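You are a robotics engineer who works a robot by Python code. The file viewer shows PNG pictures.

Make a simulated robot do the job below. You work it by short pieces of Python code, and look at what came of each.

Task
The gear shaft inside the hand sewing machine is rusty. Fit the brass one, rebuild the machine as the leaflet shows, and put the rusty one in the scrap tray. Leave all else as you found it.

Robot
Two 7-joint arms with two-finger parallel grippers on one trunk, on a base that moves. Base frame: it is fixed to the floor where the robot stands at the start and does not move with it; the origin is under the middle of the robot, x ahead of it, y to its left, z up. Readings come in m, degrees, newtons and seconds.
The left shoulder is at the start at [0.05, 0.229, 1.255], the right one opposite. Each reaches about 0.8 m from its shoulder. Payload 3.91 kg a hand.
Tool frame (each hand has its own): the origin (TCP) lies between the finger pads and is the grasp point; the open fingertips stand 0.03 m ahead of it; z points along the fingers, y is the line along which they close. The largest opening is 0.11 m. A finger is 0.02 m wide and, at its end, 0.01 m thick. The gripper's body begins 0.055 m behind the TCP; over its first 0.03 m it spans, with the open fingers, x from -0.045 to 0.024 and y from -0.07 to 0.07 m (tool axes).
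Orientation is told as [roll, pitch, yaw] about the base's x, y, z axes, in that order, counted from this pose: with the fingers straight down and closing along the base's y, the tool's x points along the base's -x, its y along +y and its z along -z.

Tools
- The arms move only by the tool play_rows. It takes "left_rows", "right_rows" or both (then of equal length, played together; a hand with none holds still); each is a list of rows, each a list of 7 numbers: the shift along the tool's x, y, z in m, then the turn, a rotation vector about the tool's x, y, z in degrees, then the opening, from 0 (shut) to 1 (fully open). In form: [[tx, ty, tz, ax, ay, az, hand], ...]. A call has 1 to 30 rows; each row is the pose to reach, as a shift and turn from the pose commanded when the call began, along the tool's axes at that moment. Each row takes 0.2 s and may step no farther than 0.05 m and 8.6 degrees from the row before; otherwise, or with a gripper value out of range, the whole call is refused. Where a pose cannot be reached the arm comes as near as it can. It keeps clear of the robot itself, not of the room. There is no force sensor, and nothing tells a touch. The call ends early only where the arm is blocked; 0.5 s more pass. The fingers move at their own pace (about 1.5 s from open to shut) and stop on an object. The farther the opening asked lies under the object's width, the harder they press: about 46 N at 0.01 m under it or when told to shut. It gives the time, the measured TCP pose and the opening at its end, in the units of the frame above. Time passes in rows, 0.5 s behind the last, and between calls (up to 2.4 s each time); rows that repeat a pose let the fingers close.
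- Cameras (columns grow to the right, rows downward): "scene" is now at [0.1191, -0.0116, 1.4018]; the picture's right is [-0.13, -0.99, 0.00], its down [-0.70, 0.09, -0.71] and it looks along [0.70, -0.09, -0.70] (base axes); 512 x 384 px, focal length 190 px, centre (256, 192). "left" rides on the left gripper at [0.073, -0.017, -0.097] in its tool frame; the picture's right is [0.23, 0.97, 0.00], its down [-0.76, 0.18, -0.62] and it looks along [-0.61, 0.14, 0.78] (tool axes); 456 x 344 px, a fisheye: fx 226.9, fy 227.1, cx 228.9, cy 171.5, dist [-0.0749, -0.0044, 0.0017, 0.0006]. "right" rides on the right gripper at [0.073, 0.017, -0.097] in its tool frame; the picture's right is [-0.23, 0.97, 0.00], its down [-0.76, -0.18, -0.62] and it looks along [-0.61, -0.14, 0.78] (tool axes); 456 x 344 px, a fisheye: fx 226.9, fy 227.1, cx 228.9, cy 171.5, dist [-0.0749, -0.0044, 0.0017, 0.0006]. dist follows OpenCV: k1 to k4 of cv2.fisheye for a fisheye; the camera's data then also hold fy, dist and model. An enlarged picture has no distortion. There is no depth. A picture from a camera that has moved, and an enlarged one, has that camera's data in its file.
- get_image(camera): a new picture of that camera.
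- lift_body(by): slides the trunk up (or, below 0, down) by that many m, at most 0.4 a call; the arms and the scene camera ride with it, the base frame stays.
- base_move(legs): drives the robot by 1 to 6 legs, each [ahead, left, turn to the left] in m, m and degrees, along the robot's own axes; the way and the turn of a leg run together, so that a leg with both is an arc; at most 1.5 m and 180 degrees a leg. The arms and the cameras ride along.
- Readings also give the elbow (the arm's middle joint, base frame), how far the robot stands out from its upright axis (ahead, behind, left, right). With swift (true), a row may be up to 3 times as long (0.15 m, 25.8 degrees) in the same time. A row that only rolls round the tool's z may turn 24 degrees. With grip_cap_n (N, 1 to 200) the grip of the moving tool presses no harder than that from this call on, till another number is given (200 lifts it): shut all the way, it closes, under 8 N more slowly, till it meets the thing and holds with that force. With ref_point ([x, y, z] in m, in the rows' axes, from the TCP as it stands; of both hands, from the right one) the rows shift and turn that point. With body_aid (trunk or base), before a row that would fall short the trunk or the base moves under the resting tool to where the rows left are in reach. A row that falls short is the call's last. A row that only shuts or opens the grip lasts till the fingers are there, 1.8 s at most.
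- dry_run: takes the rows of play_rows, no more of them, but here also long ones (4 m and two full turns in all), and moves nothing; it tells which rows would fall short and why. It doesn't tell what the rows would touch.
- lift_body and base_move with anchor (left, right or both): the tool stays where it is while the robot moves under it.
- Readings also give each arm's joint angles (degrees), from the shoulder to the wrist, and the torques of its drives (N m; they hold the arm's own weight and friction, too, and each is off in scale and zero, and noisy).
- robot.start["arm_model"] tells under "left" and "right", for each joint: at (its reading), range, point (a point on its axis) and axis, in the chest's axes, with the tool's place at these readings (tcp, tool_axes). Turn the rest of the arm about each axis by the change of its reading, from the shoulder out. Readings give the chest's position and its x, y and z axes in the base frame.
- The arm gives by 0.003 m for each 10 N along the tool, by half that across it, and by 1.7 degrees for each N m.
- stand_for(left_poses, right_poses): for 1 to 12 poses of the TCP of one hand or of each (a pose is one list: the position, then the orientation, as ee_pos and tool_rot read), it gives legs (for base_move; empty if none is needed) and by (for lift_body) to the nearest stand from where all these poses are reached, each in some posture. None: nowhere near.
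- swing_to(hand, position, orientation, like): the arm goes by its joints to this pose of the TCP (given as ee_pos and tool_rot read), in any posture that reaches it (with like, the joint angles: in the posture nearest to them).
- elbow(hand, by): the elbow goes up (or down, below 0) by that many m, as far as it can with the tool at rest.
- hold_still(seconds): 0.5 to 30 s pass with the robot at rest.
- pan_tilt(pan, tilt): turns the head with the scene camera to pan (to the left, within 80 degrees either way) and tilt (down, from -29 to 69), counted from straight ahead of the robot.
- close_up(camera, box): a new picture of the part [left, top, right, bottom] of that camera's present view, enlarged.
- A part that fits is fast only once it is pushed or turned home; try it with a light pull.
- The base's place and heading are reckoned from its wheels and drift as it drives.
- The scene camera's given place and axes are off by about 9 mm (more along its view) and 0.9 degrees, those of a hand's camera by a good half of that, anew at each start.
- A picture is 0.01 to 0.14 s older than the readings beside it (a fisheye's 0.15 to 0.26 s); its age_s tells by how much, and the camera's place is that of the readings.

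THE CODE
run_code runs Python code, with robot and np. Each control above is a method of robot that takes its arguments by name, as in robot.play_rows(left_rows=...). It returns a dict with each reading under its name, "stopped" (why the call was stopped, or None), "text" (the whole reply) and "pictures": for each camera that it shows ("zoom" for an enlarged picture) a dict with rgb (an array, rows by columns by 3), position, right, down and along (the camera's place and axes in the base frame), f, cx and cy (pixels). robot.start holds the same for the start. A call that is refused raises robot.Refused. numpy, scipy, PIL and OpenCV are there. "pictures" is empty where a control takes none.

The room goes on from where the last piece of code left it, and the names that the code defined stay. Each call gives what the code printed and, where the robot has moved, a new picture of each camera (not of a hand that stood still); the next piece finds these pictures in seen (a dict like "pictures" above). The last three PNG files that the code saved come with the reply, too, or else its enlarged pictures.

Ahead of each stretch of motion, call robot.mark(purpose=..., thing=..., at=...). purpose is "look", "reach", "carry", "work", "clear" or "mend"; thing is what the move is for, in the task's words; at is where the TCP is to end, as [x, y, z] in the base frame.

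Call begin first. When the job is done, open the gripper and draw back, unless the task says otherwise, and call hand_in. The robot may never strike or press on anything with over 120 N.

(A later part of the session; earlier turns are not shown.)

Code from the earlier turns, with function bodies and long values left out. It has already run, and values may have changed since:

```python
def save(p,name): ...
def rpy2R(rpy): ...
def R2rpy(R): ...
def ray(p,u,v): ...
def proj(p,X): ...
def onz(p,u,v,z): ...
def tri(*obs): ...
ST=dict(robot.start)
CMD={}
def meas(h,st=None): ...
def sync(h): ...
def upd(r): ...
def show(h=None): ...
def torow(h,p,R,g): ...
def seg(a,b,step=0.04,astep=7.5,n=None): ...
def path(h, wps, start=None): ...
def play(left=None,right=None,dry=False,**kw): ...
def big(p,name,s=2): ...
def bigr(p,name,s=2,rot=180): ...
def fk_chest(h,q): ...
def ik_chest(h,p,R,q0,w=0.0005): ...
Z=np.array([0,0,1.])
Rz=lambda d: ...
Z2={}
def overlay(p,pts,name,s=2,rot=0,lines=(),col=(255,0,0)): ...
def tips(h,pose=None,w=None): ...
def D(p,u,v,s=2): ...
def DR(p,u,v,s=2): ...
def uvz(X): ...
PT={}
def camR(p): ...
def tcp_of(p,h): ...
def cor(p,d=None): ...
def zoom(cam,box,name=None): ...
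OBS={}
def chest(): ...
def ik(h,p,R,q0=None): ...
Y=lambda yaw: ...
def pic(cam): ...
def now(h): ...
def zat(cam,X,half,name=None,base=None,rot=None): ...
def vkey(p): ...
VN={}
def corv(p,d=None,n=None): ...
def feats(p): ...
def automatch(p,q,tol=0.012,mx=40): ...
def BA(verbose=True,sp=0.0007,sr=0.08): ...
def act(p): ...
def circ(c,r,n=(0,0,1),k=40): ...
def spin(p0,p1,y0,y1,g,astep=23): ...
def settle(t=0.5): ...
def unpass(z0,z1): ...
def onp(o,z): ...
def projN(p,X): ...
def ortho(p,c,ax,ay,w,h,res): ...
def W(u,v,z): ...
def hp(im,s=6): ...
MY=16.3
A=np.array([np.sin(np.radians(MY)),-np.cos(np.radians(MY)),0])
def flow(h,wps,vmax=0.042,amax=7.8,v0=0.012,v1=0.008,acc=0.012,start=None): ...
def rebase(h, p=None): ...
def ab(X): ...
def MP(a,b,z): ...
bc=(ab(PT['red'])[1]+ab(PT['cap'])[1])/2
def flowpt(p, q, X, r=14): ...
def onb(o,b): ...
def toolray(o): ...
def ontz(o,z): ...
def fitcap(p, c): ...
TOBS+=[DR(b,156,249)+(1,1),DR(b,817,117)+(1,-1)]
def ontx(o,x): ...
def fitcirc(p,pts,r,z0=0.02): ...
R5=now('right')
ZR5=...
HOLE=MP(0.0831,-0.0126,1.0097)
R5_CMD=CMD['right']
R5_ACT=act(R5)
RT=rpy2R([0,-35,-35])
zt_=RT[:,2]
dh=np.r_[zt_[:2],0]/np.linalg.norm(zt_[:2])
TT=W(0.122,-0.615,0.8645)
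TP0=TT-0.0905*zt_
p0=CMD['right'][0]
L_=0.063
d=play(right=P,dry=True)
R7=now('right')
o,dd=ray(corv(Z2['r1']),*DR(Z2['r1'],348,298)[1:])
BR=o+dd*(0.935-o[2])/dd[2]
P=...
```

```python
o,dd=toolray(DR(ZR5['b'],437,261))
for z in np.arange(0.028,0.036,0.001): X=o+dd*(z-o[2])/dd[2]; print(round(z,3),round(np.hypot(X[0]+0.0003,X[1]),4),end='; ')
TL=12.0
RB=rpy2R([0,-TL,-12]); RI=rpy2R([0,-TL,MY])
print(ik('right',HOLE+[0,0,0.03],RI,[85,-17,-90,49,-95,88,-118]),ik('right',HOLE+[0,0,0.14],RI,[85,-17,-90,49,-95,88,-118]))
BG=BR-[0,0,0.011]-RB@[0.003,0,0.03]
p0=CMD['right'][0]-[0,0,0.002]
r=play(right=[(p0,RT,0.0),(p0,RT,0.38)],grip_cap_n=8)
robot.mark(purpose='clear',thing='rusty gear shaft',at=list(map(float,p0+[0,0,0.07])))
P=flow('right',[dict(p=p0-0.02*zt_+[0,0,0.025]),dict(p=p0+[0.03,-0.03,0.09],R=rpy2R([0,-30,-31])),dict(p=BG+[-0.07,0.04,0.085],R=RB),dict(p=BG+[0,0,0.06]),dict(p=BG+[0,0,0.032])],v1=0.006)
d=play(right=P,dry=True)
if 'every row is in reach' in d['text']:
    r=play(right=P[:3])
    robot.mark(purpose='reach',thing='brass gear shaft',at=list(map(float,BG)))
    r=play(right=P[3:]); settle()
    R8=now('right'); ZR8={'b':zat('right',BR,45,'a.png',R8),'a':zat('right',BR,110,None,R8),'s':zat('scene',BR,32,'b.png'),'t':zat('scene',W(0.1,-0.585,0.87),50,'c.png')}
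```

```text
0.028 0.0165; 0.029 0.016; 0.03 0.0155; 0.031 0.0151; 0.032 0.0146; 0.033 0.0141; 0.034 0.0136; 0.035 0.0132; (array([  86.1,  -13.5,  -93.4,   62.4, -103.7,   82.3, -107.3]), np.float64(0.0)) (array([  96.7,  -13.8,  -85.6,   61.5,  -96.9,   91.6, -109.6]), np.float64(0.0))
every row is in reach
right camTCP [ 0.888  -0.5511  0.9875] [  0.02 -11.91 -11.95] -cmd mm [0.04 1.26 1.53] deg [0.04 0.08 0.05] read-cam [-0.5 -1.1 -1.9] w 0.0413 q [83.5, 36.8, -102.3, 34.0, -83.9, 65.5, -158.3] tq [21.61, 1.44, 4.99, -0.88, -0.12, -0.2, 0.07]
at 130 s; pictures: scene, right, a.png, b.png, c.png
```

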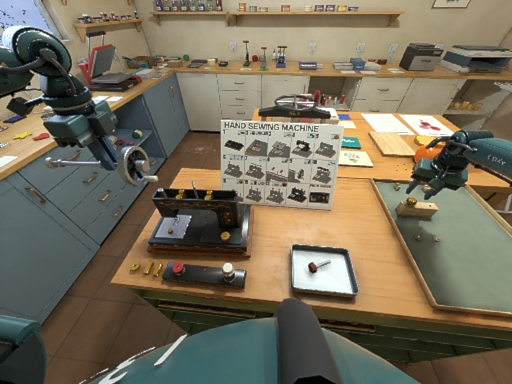

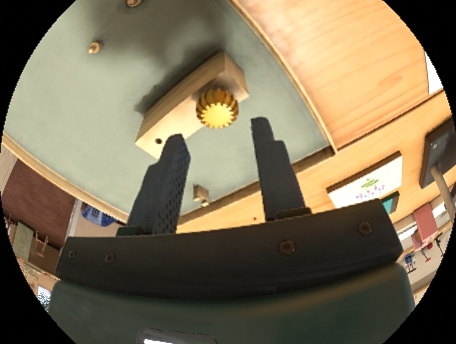

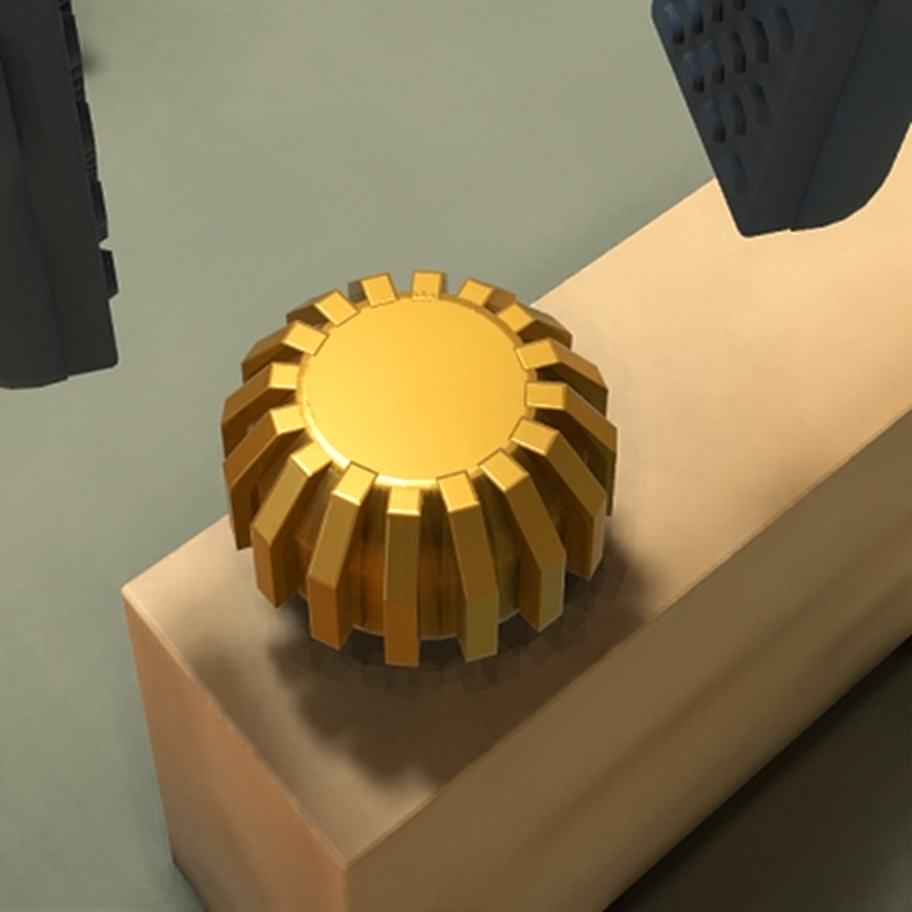

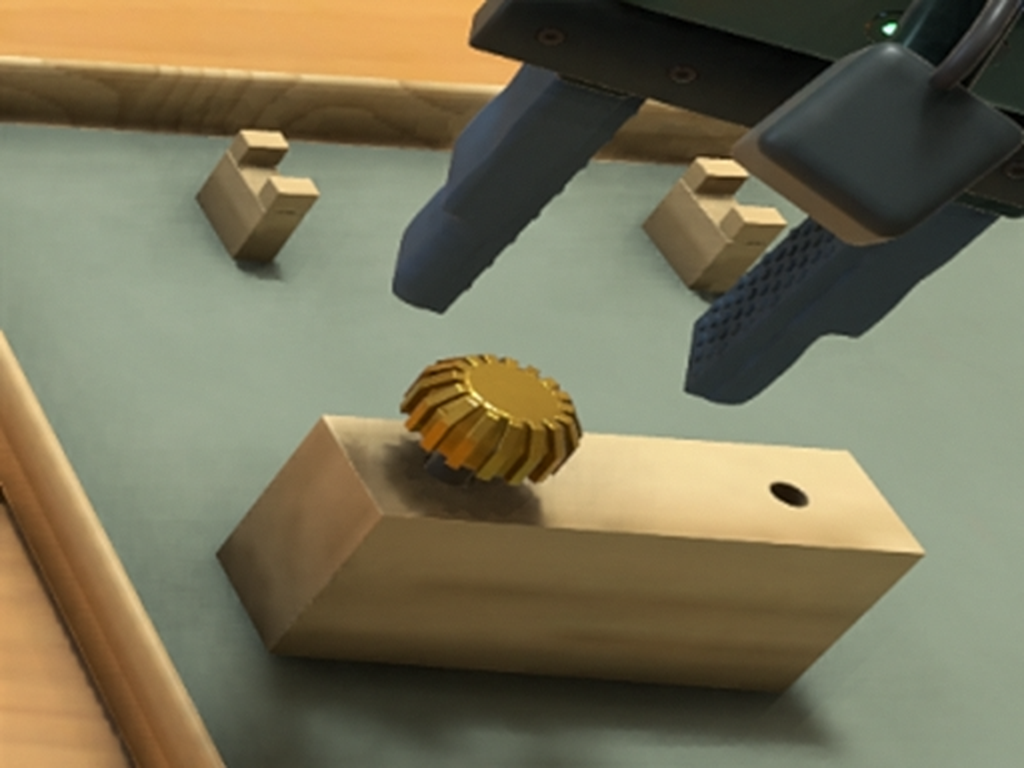

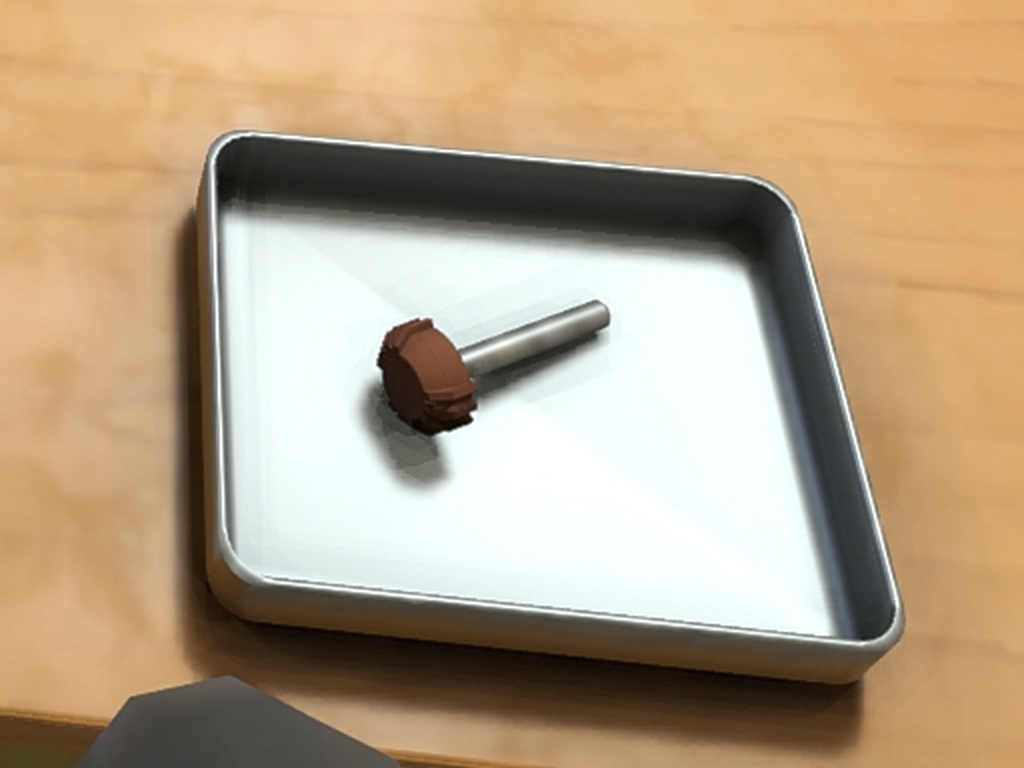

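```python
b,s=ZR8['b'],ZR8['s']
OBS['brass']=[DR(b,413,387),D(s,514,392),DR(Z2['r1'],348,298),D(Z2['s3'],408,274)]
OBS['blkBL']=[DR(b,123,590),D(s,326,416),DR(Z2['r1'],261,341),D(Z2['s3'],289,292)]
OBS['blkFL']=[DR(b,346,866),D(s,383,515),DR(Z2['r1'],289,414),D(Z2['s3'],325,355)]
TOBS+=[DR(b,119,366)+(1,1),DR(b,742,238)+(1,-1)]
BA(verbose=False)
t=act(R8); print('TCP',t[0],R2rpy(t[1]),VN[vkey(R8)]*1000)
for k in ('brass','blkBL','blkFL'): print(k,PT[k],tri(*[(corv(p),u,v) for p,u,v in OBS[k]])[1])
BR=PT['brass'].copy()
overlay(corv(b),[BR],'a.png',rot=180,lines=[circ(BR,0.009),circ(BR-[0,0,0.006],0.015),circ(BR-[0,0,0.0124],0.015)])
BG=BR-[0,0,0.0102]-RB@[0.003,0,0.03]; print(BG-t[0])
```

```text
left mm [ 1.86 -1.69  3.93] deg [-0.38  0.27  0.09] sd [0. 0. 0.] [0. 0. 0.]
right mm [ 5.74 -1.55  6.37] deg [-0.58  0.35 -0.39] sd [0. 0. 0.] [0. 0. 0.]
scene mm [-0.39  1.54  9.29] deg [ 0.75 -0.11  0.34] sd [0. 0. 0.] [0. 0. 0.]
median px 0.061168581773887884 finger [-0.3362  0.8053] tipres [ 0.7 -0.5  0.1  0.5 -1.1  0.5 -1.3 -2.3 -1.3  0.5 -0.8  0.5 -0.7 -0.7
  0.8  0.6  0.1  0.3 -0.7  0.4  0.2  0.9  0.8 -0.2  0.7  0.5  0.1 -0.4
  0.3 -1.4  1.7  0.2  0.4  0.5  0.2  0.5]
TCP [ 0.8874 -0.5514  0.9867] [  0.0071 -11.8757 -11.9716] [-0.5471 -0.2711 -0.7087 -0.157   0.6495 -0.391 ]
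brass [ 0.892  -0.5525  0.9355] [array([0.4, 0.2]), array([-0.4, -0.1]), array([-0.1, -0.4]), array([ 0.4, -0.2])]
blkBL [ 0.9003 -0.5295  0.9117] [array([-2.9, -0.6]), array([0.5, 0.3]), array([0.2, 0. ]), array([-0.8, -0.6])]
blkFL [ 0.8723 -0.5367  0.9107] [array([ 1.2, -0.4]), array([0.4, 0.4]), array([-0.3, -0.1]), array([-0.2, -0.3])]
[ 0.0014 -0.0004 -0.0315]
at 130 s; pictures: a.png
```

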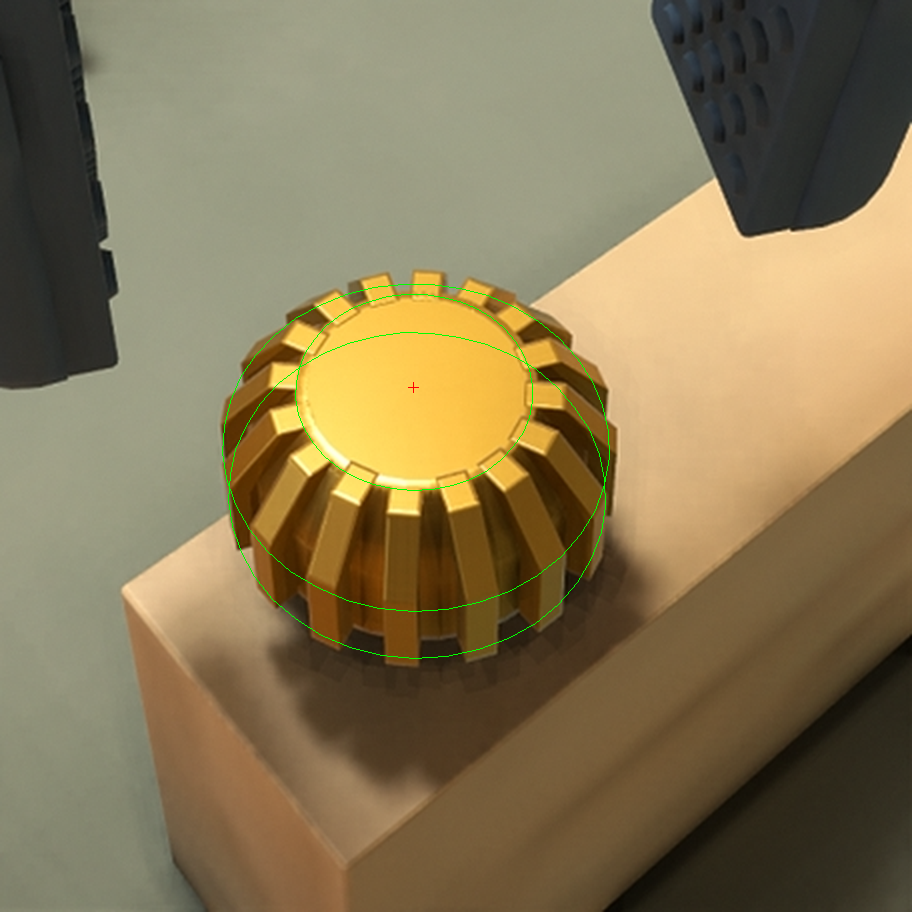

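```python
BGC=CMD['right'][0]+(BG-t[0])
r=play(right=flow('right',[dict(p=BGC+[0,0,0.015],g=0.345),dict(p=BGC)],vmax=0.014,v1=0.004,acc=0.005)+[(BGC,RB,0.0)],grip_cap_n=45); settle()
R9=now('right'); ZR9={'b':zat('right',BR,45,'a.png',R9),'s':zat('scene',BR,32,'b.png')}
```

```text
right camTCP [ 0.8884 -0.5529  0.9556] [ -0.1  -11.93 -12.14] -cmd mm [-0.96 -0.1   1.08] deg [-0.08  0.09 -0.16] read-cam [ 0.6 -0.4 -2.9] w 0.0287 q [79.5, 33.7, -101.2, 27.9, -82.8, 63.0, -161.3] tq [21.45, 1.26, 4.13, -1.04, -0.16, -0.24, 0.03]
at 132 s; pictures: scene, right, a.png, b.png
```

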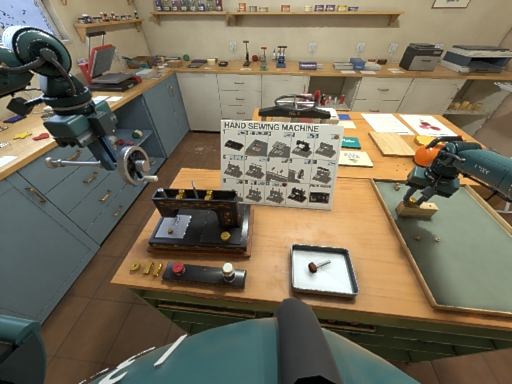

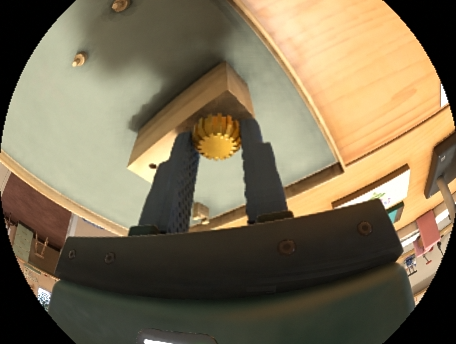

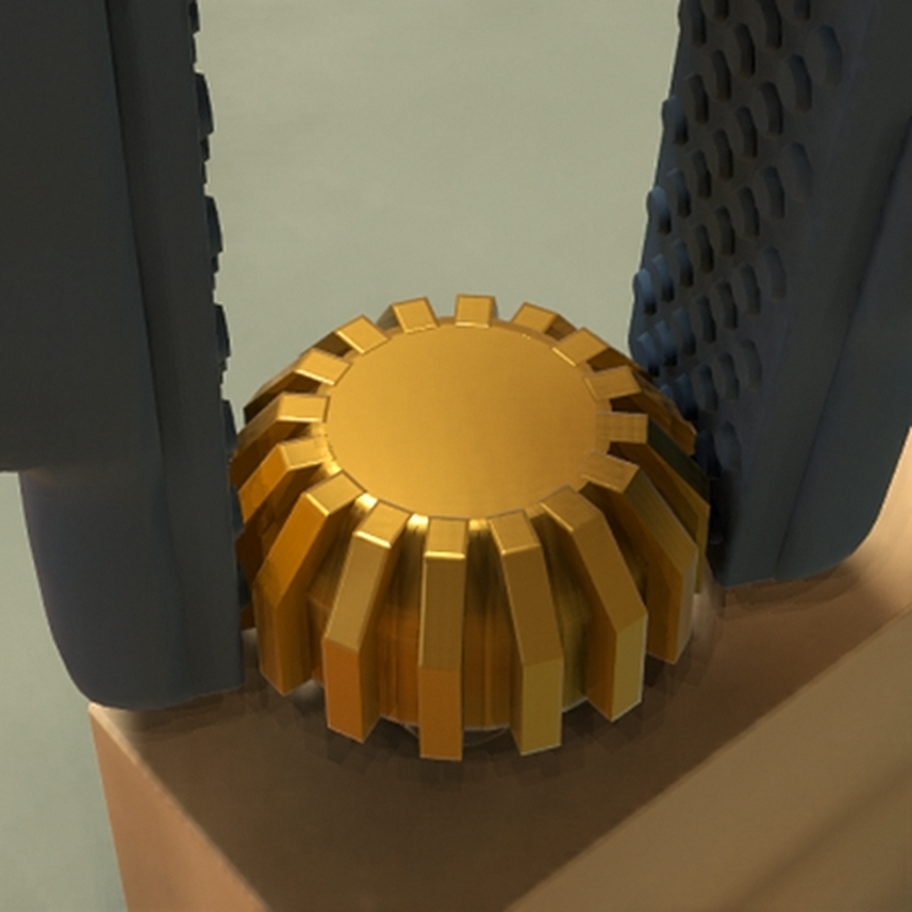

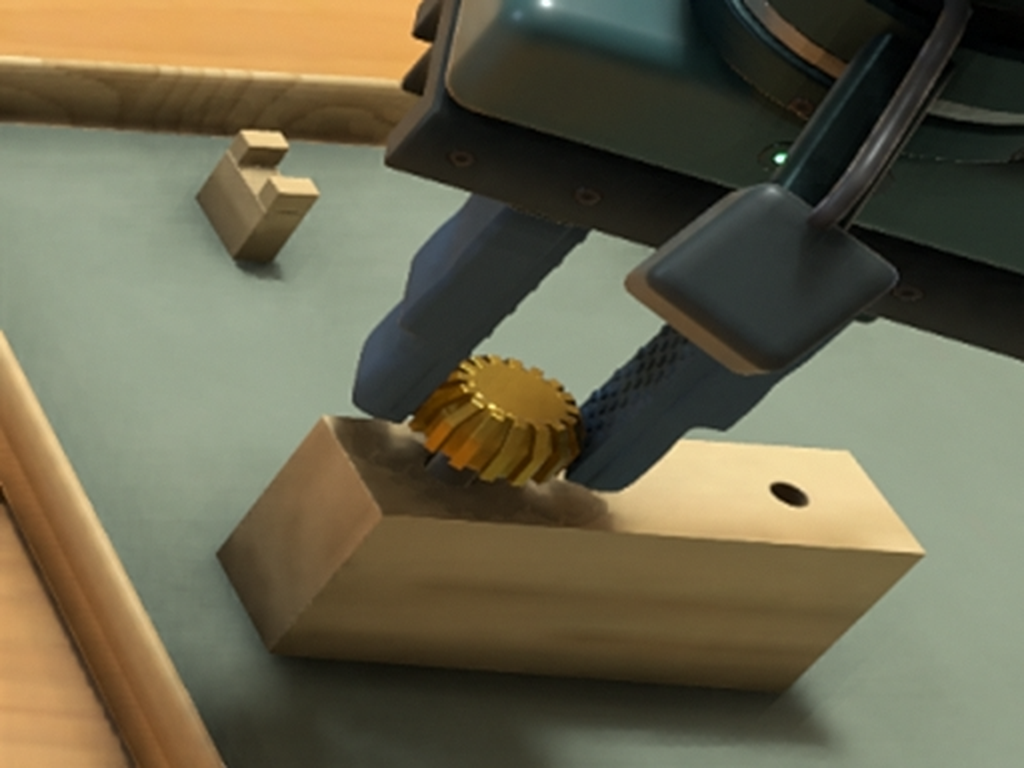

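```python
HOLE=np.r_[PT['rust'][:2],1.0097]; print(ab(HOLE))
TIPT=np.array([0.0158,0,0.090])
OFFR=R5_ACT[0]-R5_CMD[0]; print(OFFR)
HV=HOLE+[0,0,0.040]-RI@TIPT-OFFR
robot.mark(purpose='carry',thing='brass gear shaft',at=list(map(float,HOLE+[0,0,0.0027]-RI@[0.003,0,0.03])))
P=flow('right',[dict(p=BGC+[0,0,0.058])],vmax=0.016,v0=0.005,acc=0.005,v1=0.02)
P+=flow('right',[dict(p=BGC+[-0.008,0.002,0.08]),dict(p=W(0.24,-0.83,1.10),R=rpy2R([0,-TL,-6])),dict(p=W(0.19,-0.68,1.14),R=rpy2R([0,-TL,2])),dict(p=W(0.185,-0.42,1.175),R=RI),dict(p=HV+[0,0,0.035]),dict(p=HV)],v0=0.022,v1=0.005,start=P[-1])
print(len(P),HV)
d=play(right=P,dry=True)
if 'every row is in reach' in d['text']:
    r=play(right=P); settle()
    R10=now('right'); ZR10={'b':zat('right',MP(0.084,bc,1.05),55,'a.png',R10),'a':zat('right',MP(0.07,bc,1.03),110,'b.png',R10),'c':zoom('right',[160,130,290,235]),'s':zat('scene',MP(0.085,bc,1.075),43,'c.png')}
```

```text
[ 0.0832 -0.0125  1.0097]
[-0.0005 -0.0008  0.0009]
27 [0.6076 0.0072 1.1401]
every row is in reach
right camTCP [0.6063 0.0079 1.1417] [  0.19 -11.97  16.23] -cmd mm [-1.3   0.68  1.52] deg [ 0.17  0.08 -0.03] read-cam [ 0.5 -1.5 -0.7] w 0.0 q [104.7, -13.7, -98.1, 62.9, -83.4, 82.4, -108.3] tq [18.29, 1.9, 7.6, -1.71, -0.22, -0.05, 0.03]
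at 139 s; pictures: scene, right, a.png, b.png, c.png
```

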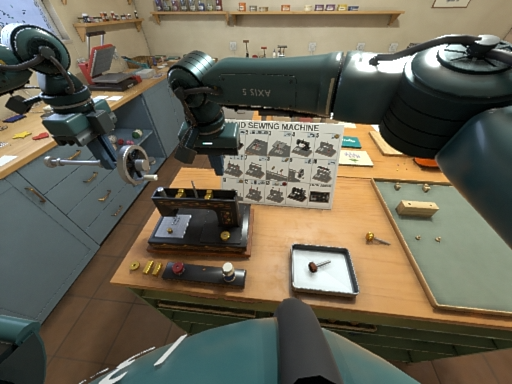

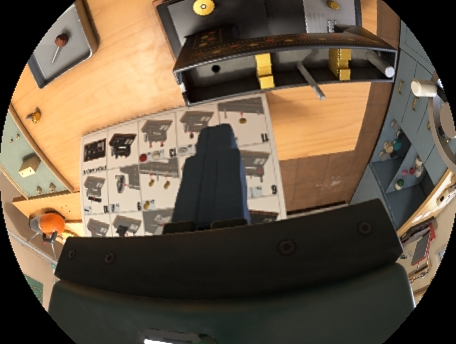

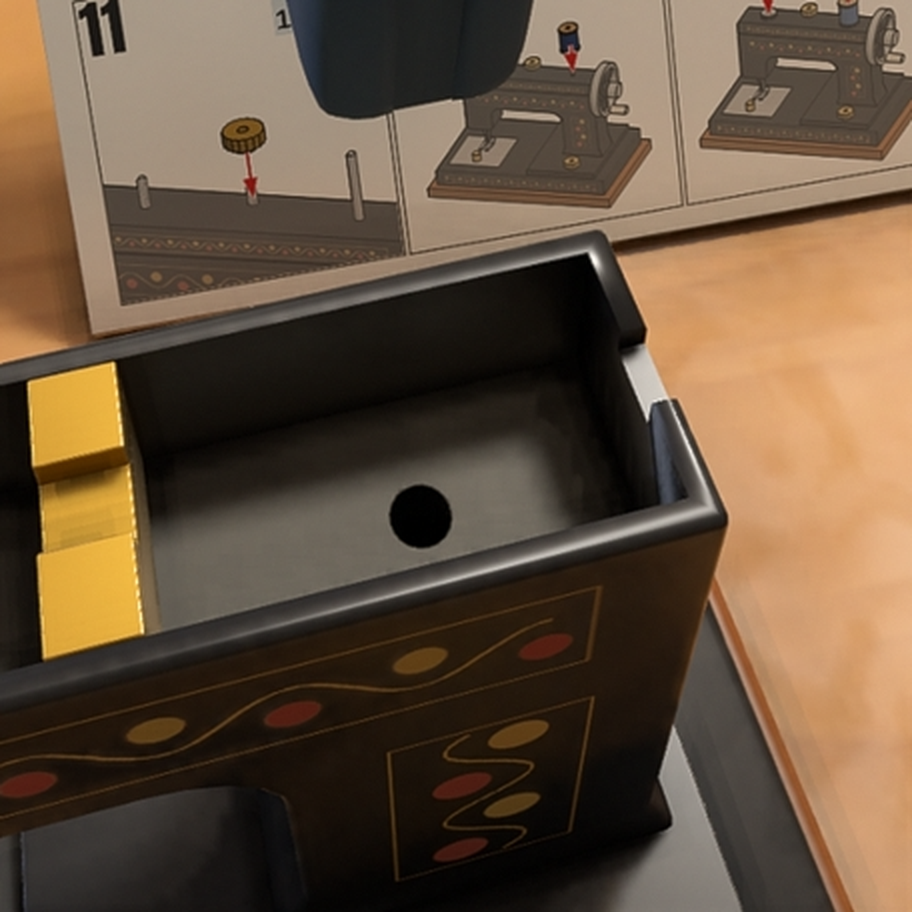

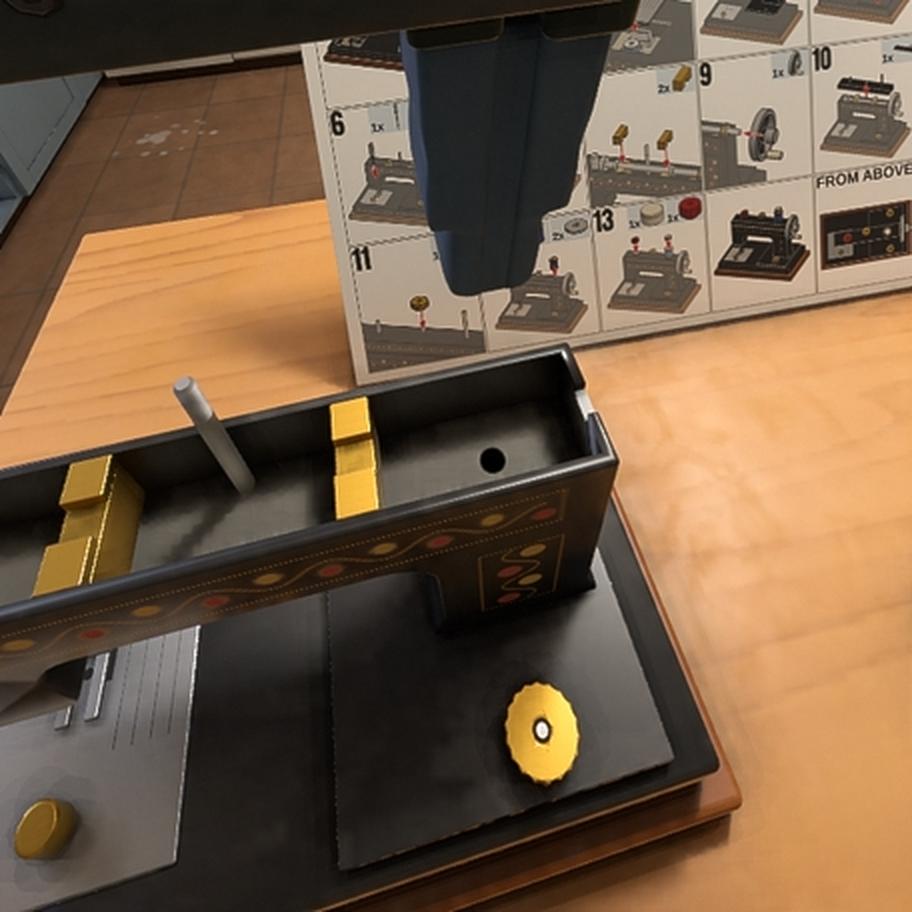

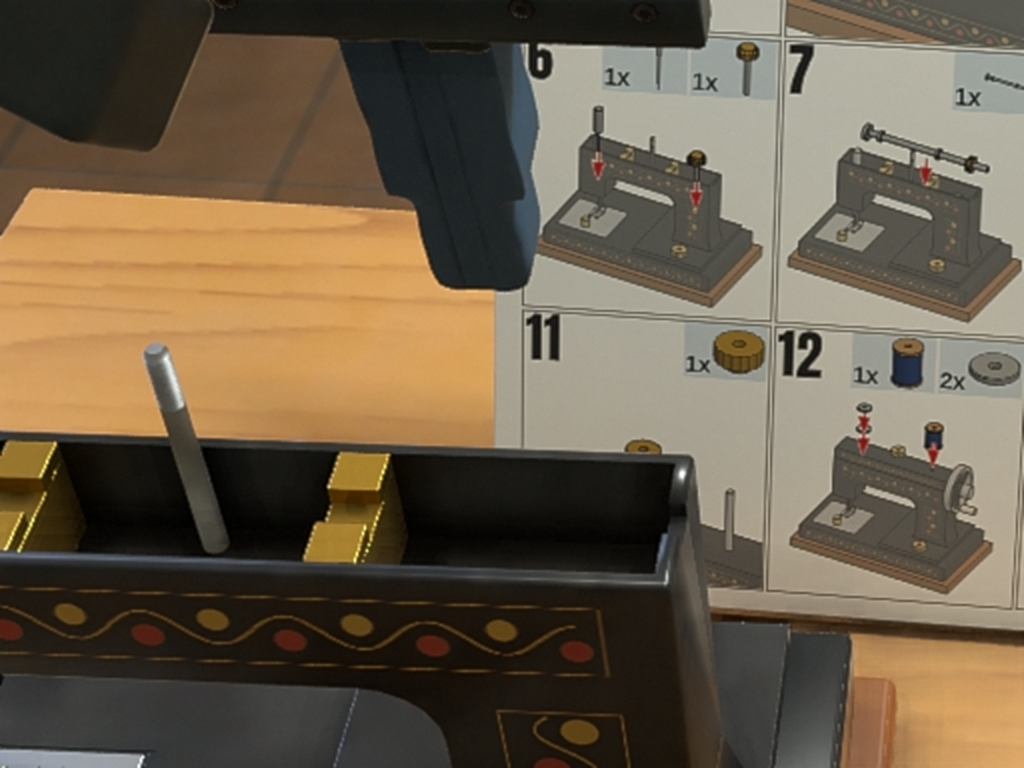

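```python
ZF={'s':zoom('scene',[345,215,409,263]),'t':zat('scene',BR,32,'b.png'),'r':zoom('right',[5,85,65,145])}
big(ZF['s'],'a.png'); bigr(ZF['r'],'c.png')
```

```text
at 139 s; pictures: b.png, a.png, c.png
```

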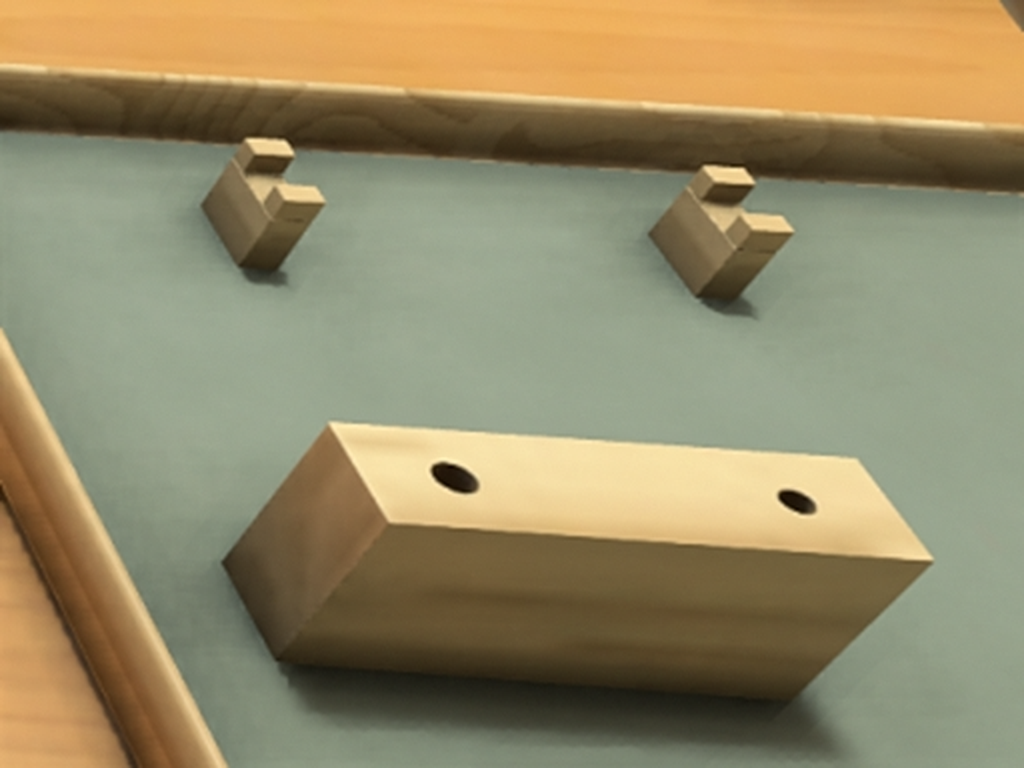

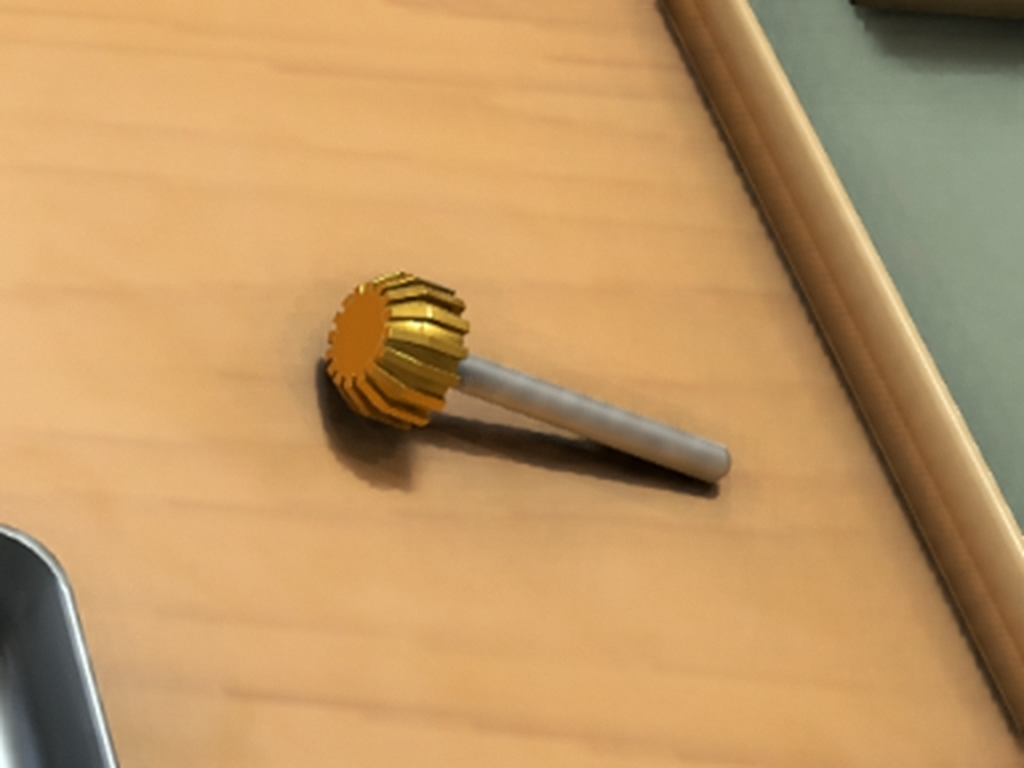

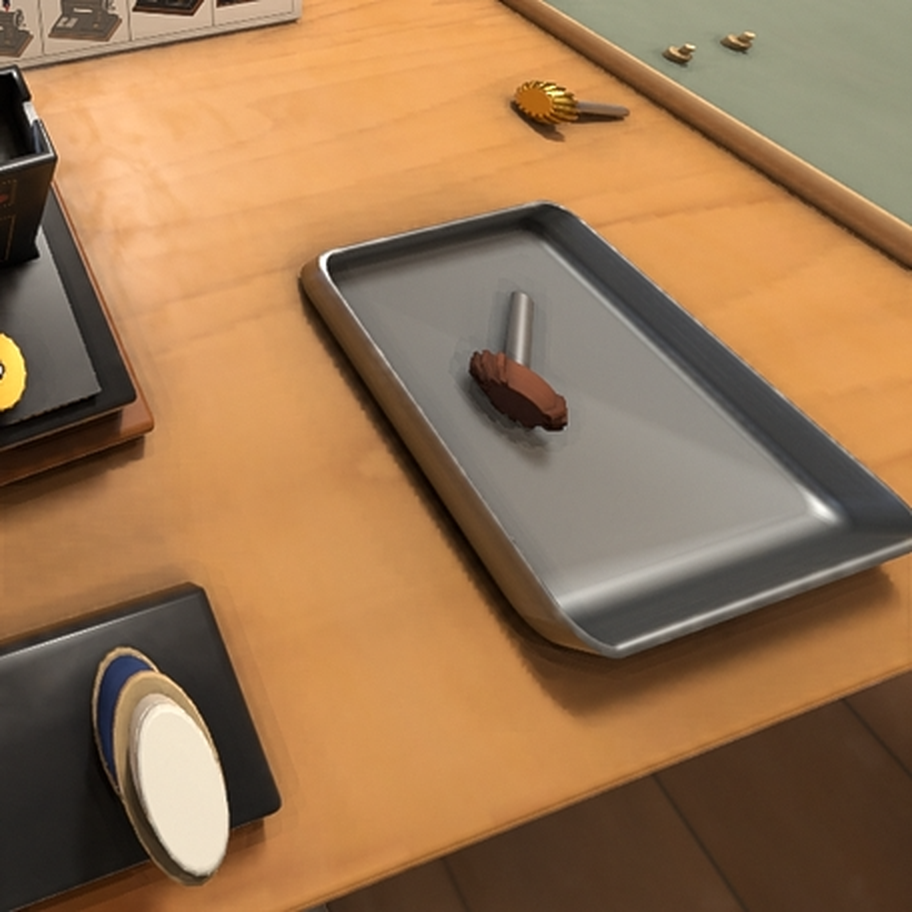

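```python
s=ZF['s']
GT=onp(D(s,357,335),0.8775); TP=onp(D(s,718,463),0.8645); print(uvz(GT),uvz(TP),np.linalg.norm(GT-TP))
print('rim',uvz(onp(D(s,668,20),0.861)),uvz(onp(D(s,1010,725),0.861)),uvz(onp(D(s,735,10),0.885)),uvz(onp(D(s,1020,555),0.885)))
ax=(TP-GT)/np.linalg.norm(TP-GT); dd=np.r_[ax[:2],0]/np.linalg.norm(ax[:2]); print(np.degrees(np.arctan2(dd[1],dd[0])),np.degrees(np.arcsin(-ax[2])))
GC=GT+0.009*ax
def Rlean(dd,t):
    t=np.radians(t); z=dd*np.sin(t)-Z*np.cos(t); x=dd*np.cos(t)+Z*np.sin(t); return np.array([x,np.cross(z,x),z]).T
RP=Rlean(dd,40); print(R2rpy(RP))
PG=GC-RP@[0,0,0.023]
q,e=ik('right',PG,RP,[70,20,-100,100,-120,100,60]); print(q,e)
print(ik('right',PG+[0,0,0.07],Rlean(dd,0),q))
for nm,x in dict(box=[-0.072,0,-0.07],b1=[-0.045,0.07,-0.055],b2=[-0.045,-0.07,-0.055],wrist=[0,0,-0.19],cam=[0.073,0.017,-0.097]).items(): print(nm,uvz(PG+RP@x))
p0=CMD['right'][0]
P=flow('right',[dict(p=W(0.17,-0.45,1.14),R=rpy2R([0,-4,40]),g=0.2),dict(p=W(0.2,-0.62,1.06),R=Rlean(dd,15),g=0.42),dict(p=PG+[0,0,0.075],R=RP),dict(p=PG+[0,0,0.04])],v1=0.006)
print(len(P)); d=play(right=P,dry=True)
qq=ST['right_joint angles']
for x in P[::3]:
    qq,e=ik('right',x[0],x[1],qq); print(uvz(x[0]),uvz(x[0]+x[1]@[0,0,-0.19]),uvz(x[0]+x[1]@[-0.075,0,-0.1]),qq,e)
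```

```text
[ 0.2193 -0.7431  0.8775] [ 0.2053 -0.8127  0.8645] 0.07213302948357961
rim [ 0.3234 -0.848   0.861 ] [ 0.156  -0.8476  0.861 ] [ 0.3067 -0.8449  0.885 ] [ 0.1773 -0.8462  0.885 ]
-87.97943353569734 10.382724178820412
[ 0.     40.     92.0206]
[  62.9   25.5  -87.    66.1 -133.2  104.7  143.2] 0.0
(array([  60.6,   46.7,  -66.7,   85.7, -109.7,   89.5,  134.7]), np.float64(0.0))
box [ 0.2402 -0.6391  0.9008]
b1 [ 0.1656 -0.655   0.9067]
b2 [ 0.3028 -0.6827  0.9067]
wrist [ 0.2445 -0.6176  1.039 ]
cam [ 0.205  -0.7277  1.0147]
19
right hand would fall short: row 10, 11, 12, 13, 14, 15, 16, 17, 18, 19 (row 10: joint 7 at its end (1 is at the shoulder); short by 0.008 m and 3.0 degrees; another posture of the arm reaches the last pose; with body_aid the robot looks for a place from which the rows are in reach)
[ 0.1958 -0.3117  1.1401] [ 0.1583 -0.3144  1.3264] [ 0.2493 -0.3071  1.253 ] [ 104.8  -11.   -98.    66.6  -83.2   82.3 -109.3] 0.0
[ 0.1758 -0.4123  1.1401] [ 0.1555 -0.4183  1.3289] [ 0.2353 -0.3905  1.2478] [ 104.7    8.8  -96.7   87.8  -80.8   83.1 -123.1] 0.0
[ 0.1689 -0.4966  1.133 ] [ 0.167  -0.4912  1.3229] [ 0.2259 -0.4462  1.2322] [ 103.7   21.   -97.1   94.8  -78.5   88.3 -148.4] 0.0
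[ 0.184  -0.5593  1.0998] [ 0.192  -0.5319  1.2876] [ 0.2252 -0.4805  1.1877] [  92.5   26.5  -89.5   94.9  -90.   100.  -171. ] 10.19
[ 0.202  -0.6313  1.0538] [ 0.2132 -0.5754  1.2351] [ 0.222  -0.5317  1.1267] [ 115.7   22.3 -131.2  105.6  -90.    72.6 -171. ] 65.94
[ 0.22   -0.7346  0.9811] [ 0.2427 -0.6217  1.1322] [ 0.2437 -0.6167  1.0151] [ 107.7   18.5 -146.    97.2  -99.9   74.8 -171. ] 75.48
[ 0.2204 -0.7373  0.9335] [ 0.2445 -0.6176  1.079 ] [ 0.2445 -0.618   0.9619] [ 100.1   17.  -146.    91.3 -102.8   74.5 -171. ] 72.17
at 139 s; pictures: scene
```

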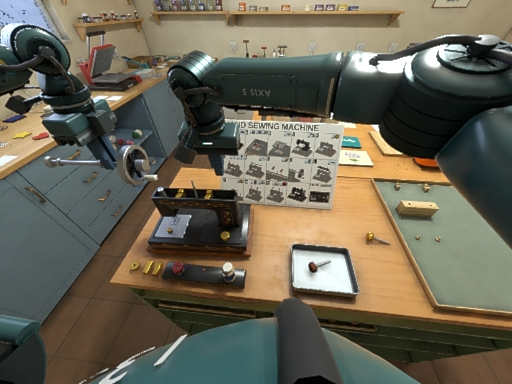

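```python
def Rlean2(dd,t):
    t=np.radians(t); z=dd*np.sin(t)-Z*np.cos(t); x=-(dd*np.cos(t)+Z*np.sin(t)); return np.array([x,np.cross(z,x),z]).T
RP=Rlean2(dd,35); print(R2rpy(RP))
PG=GC-RP@[0,0,0.023]
for nm,x in dict(b1=[0.024,0.07,-0.055],b2=[0.024,-0.07,-0.055],wrist=[0,0,-0.19],cam=[0.073,0.017,-0.097]).items(): print(nm,uvz(PG+RP@x))
P=flow('right',[dict(p=W(0.18,-0.47,1.13),R=rpy2R([0,-16,-22]),g=0.2),dict(p=W(0.205,-0.65,1.04),R=rpy2R([0,-28,-68]),g=0.40),dict(p=PG+[0,0,0.065],R=RP),dict(p=PG+[0,0,0.035])],v1=0.006)
print(len(P)); d=play(right=P,dry=True)
qq=ST['right_joint angles']
for x in P[::3]:
    qq,e=ik('right',x[0],x[1],qq); print(uvz(x[0]),uvz(x[0]+x[1]@[0.09,0.017,-0.1]),qq,e)
if 'every row is in reach' in d['text']:
    robot.mark(purpose='mend',thing='brass gear shaft',at=list(map(float,PG)))
    r=play(right=P); settle()
    R11=now('right'); ZR11={'b':zat('right',GC,50,'a.png',R11),'s':zoom('scene',[345,215,409,263],'b.png')}
```

```text
[  0.     -35.     -87.9794]
b1 [ 0.2989 -0.7025  0.926 ]
b2 [ 0.1616 -0.6749  0.926 ]
wrist [ 0.2416 -0.632   1.0504]
cam [ 0.2596 -0.6291  0.9323]
18
every row is in reach
[ 0.1968 -0.3092  1.1401] [ 0.0874 -0.2935  1.2188] [ 105.1  -11.9  -98.5   65.9  -83.6   82.4 -105.3] 0.0
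[ 0.185  -0.3939  1.1368] [ 0.0838 -0.3435  1.2117] [ 108.3    1.7 -101.7   84.9  -84.7   83.1  -82.4] 0.0
[ 0.1798 -0.4896  1.1267] [ 0.1028 -0.4017  1.1955] [ 110.9   14.1 -106.8   97.5  -86.    85.2  -61.1] 0.0
[ 0.1908 -0.5756  1.089 ] [ 0.1501 -0.4592  1.1454] [ 109.6   20.9 -114.7   99.3  -89.9   87.4  -44.9] 0.0
[ 0.2071 -0.6632  1.0318] [ 0.2111 -0.535   1.0757] [ 104.2   25.5 -122.5   93.   -94.    87.7  -32.6] 0.0
[ 0.2201 -0.7389  0.9538] [ 0.2627 -0.6137  0.9841] [  93.8   25.3 -127.8   76.7  -95.4   86.3  -27.8] 0.0
right camTCP [ 0.7305 -0.416   0.93  ] [ -0.14 -34.89 -87.82] -cmd mm [ 0.11 -0.24  0.33] deg [0.1  0.12 0.09] read-cam [-0.7  0.4 -1. ] w 0.0442 q [89.6, 24.6, -126.4, 73.7, -97.8, 85.2, -28.1] tq [20.64, 0.57, 6.36, -1.0, -0.28, 0.73, 0.06]
at 143 s; pictures: scene, right, a.png, b.png
```

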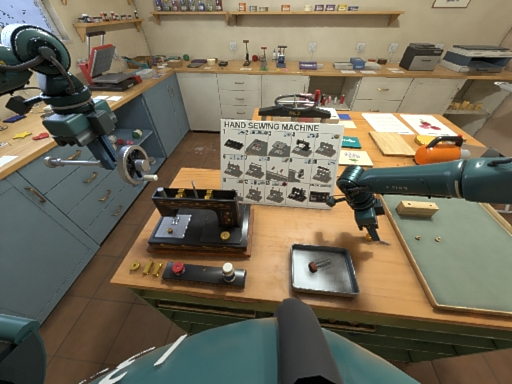

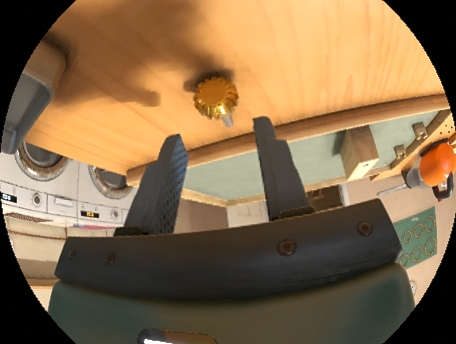

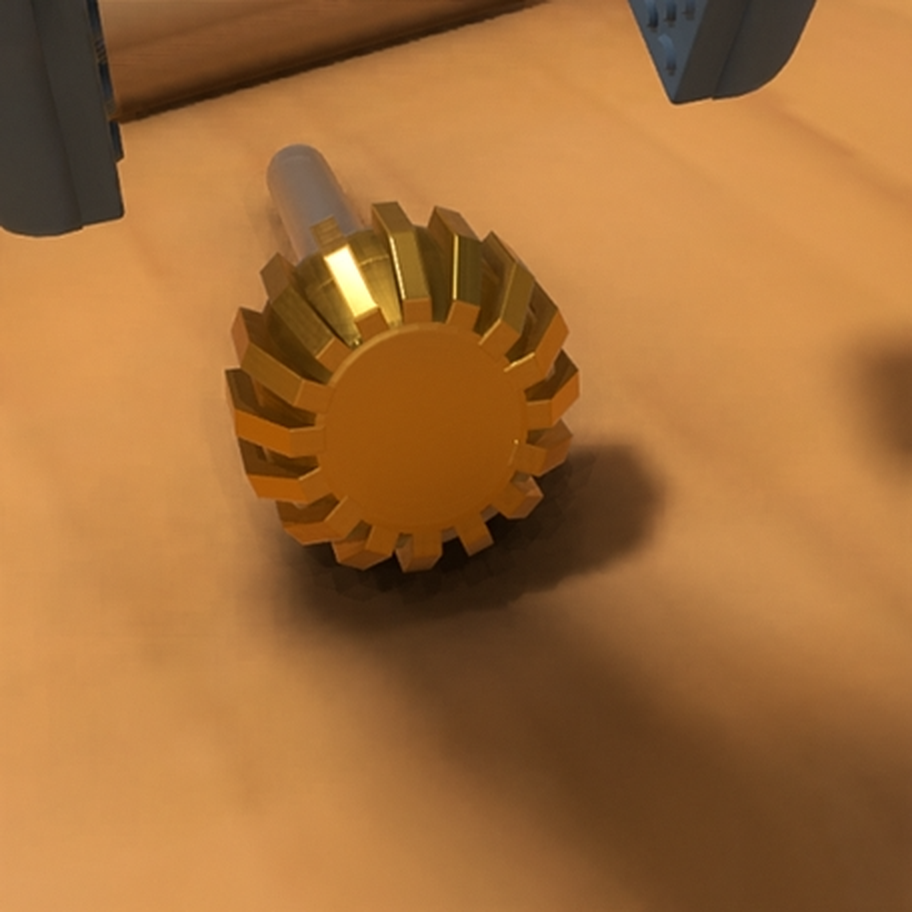

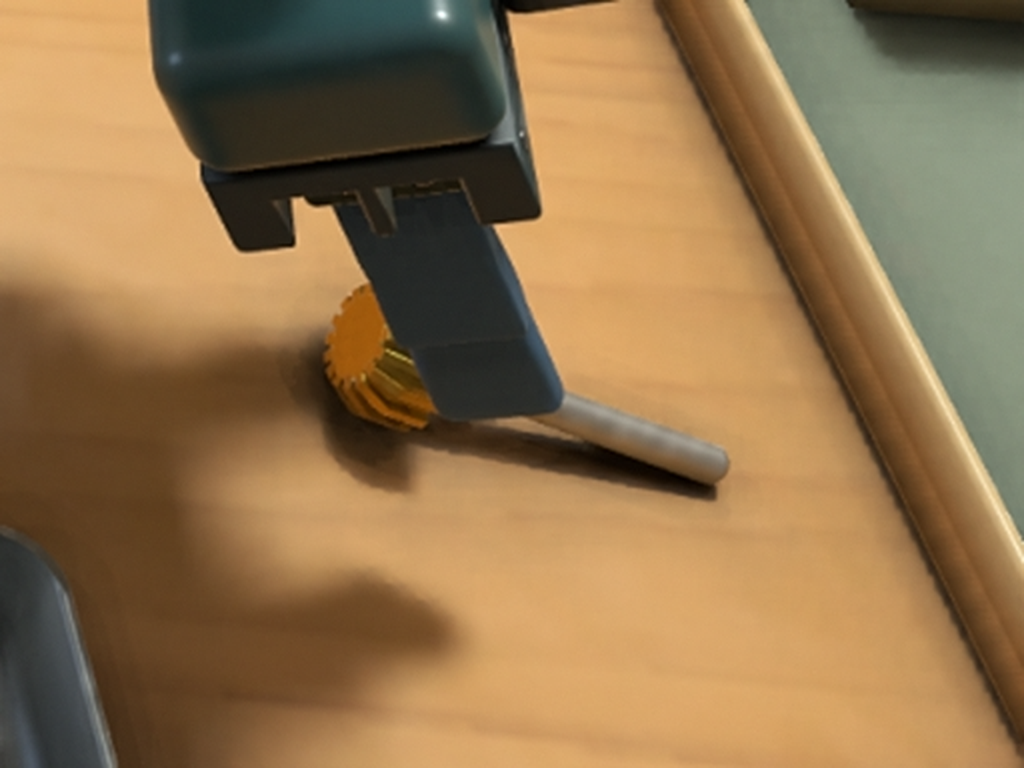

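```python
b,s=ZR11['b'],ZR11['s']
def tri2(*obs): return tri(*[(corv(p),u,v) for p,u,v in obs])
GT,e1=tri2(DR(b,421,428),D(ZF['s'],357,335)); TP,e2=tri2(DR(b,294,176),D(ZF['s'],718,463)); print(uvz(GT),e1,uvz(TP),e2,np.linalg.norm(GT-TP))
ax=(TP-GT)/np.linalg.norm(TP-GT); dd=np.r_[ax[:2],0]/np.linalg.norm(ax[:2]); print(np.degrees(np.arctan2(dd[1],dd[0])),np.degrees(np.arcsin(-ax[2])))
overlay(corv(b),[GT,TP],'a.png',rot=180,lines=[circ(GT,0.009,ax),circ(GT+0.013*ax,0.015,ax),circ(GT+0.0055*ax,0.015,ax),circ(TP,0.004,ax)])
t=act(R11); print('TCP',uvz(t[0]),'read',uvz(meas('right')[0]))
GC=GT+0.009*ax; RP=Rlean2(dd,35); PG=GC-RP@[0,0,0.023]; print(PG-t[0])
print('rim foot',uvz(onp(DR(b,125,122),0.861)),uvz(onp(DR(b,530,2),0.861)))
overlay(corv(s),tips('right',t)+[t[0]+t[1]@[x,-0.0321,0.029] for x in(-0.01,0.01)],'b.png')
```

```text
[ 0.2205 -0.7445  0.8767] [array([-3.7, -4.3]), array([ 1.9, -1.3])] [ 0.2066 -0.8141  0.8633] [array([-1.5, -1.5]), array([ 1., -1.])] 0.07221017980143583
-87.97029815214289 10.70837017051534
TCP [ 0.2202 -0.7391  0.93  ] read [ 0.2196 -0.7386  0.929 ]
[ 0.0014 -0.0008 -0.0362]
rim foot [ 0.22   -0.8474  0.861 ] [ 0.1542 -0.8486  0.861 ]
at 143 s; pictures: a.png, b.png
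```

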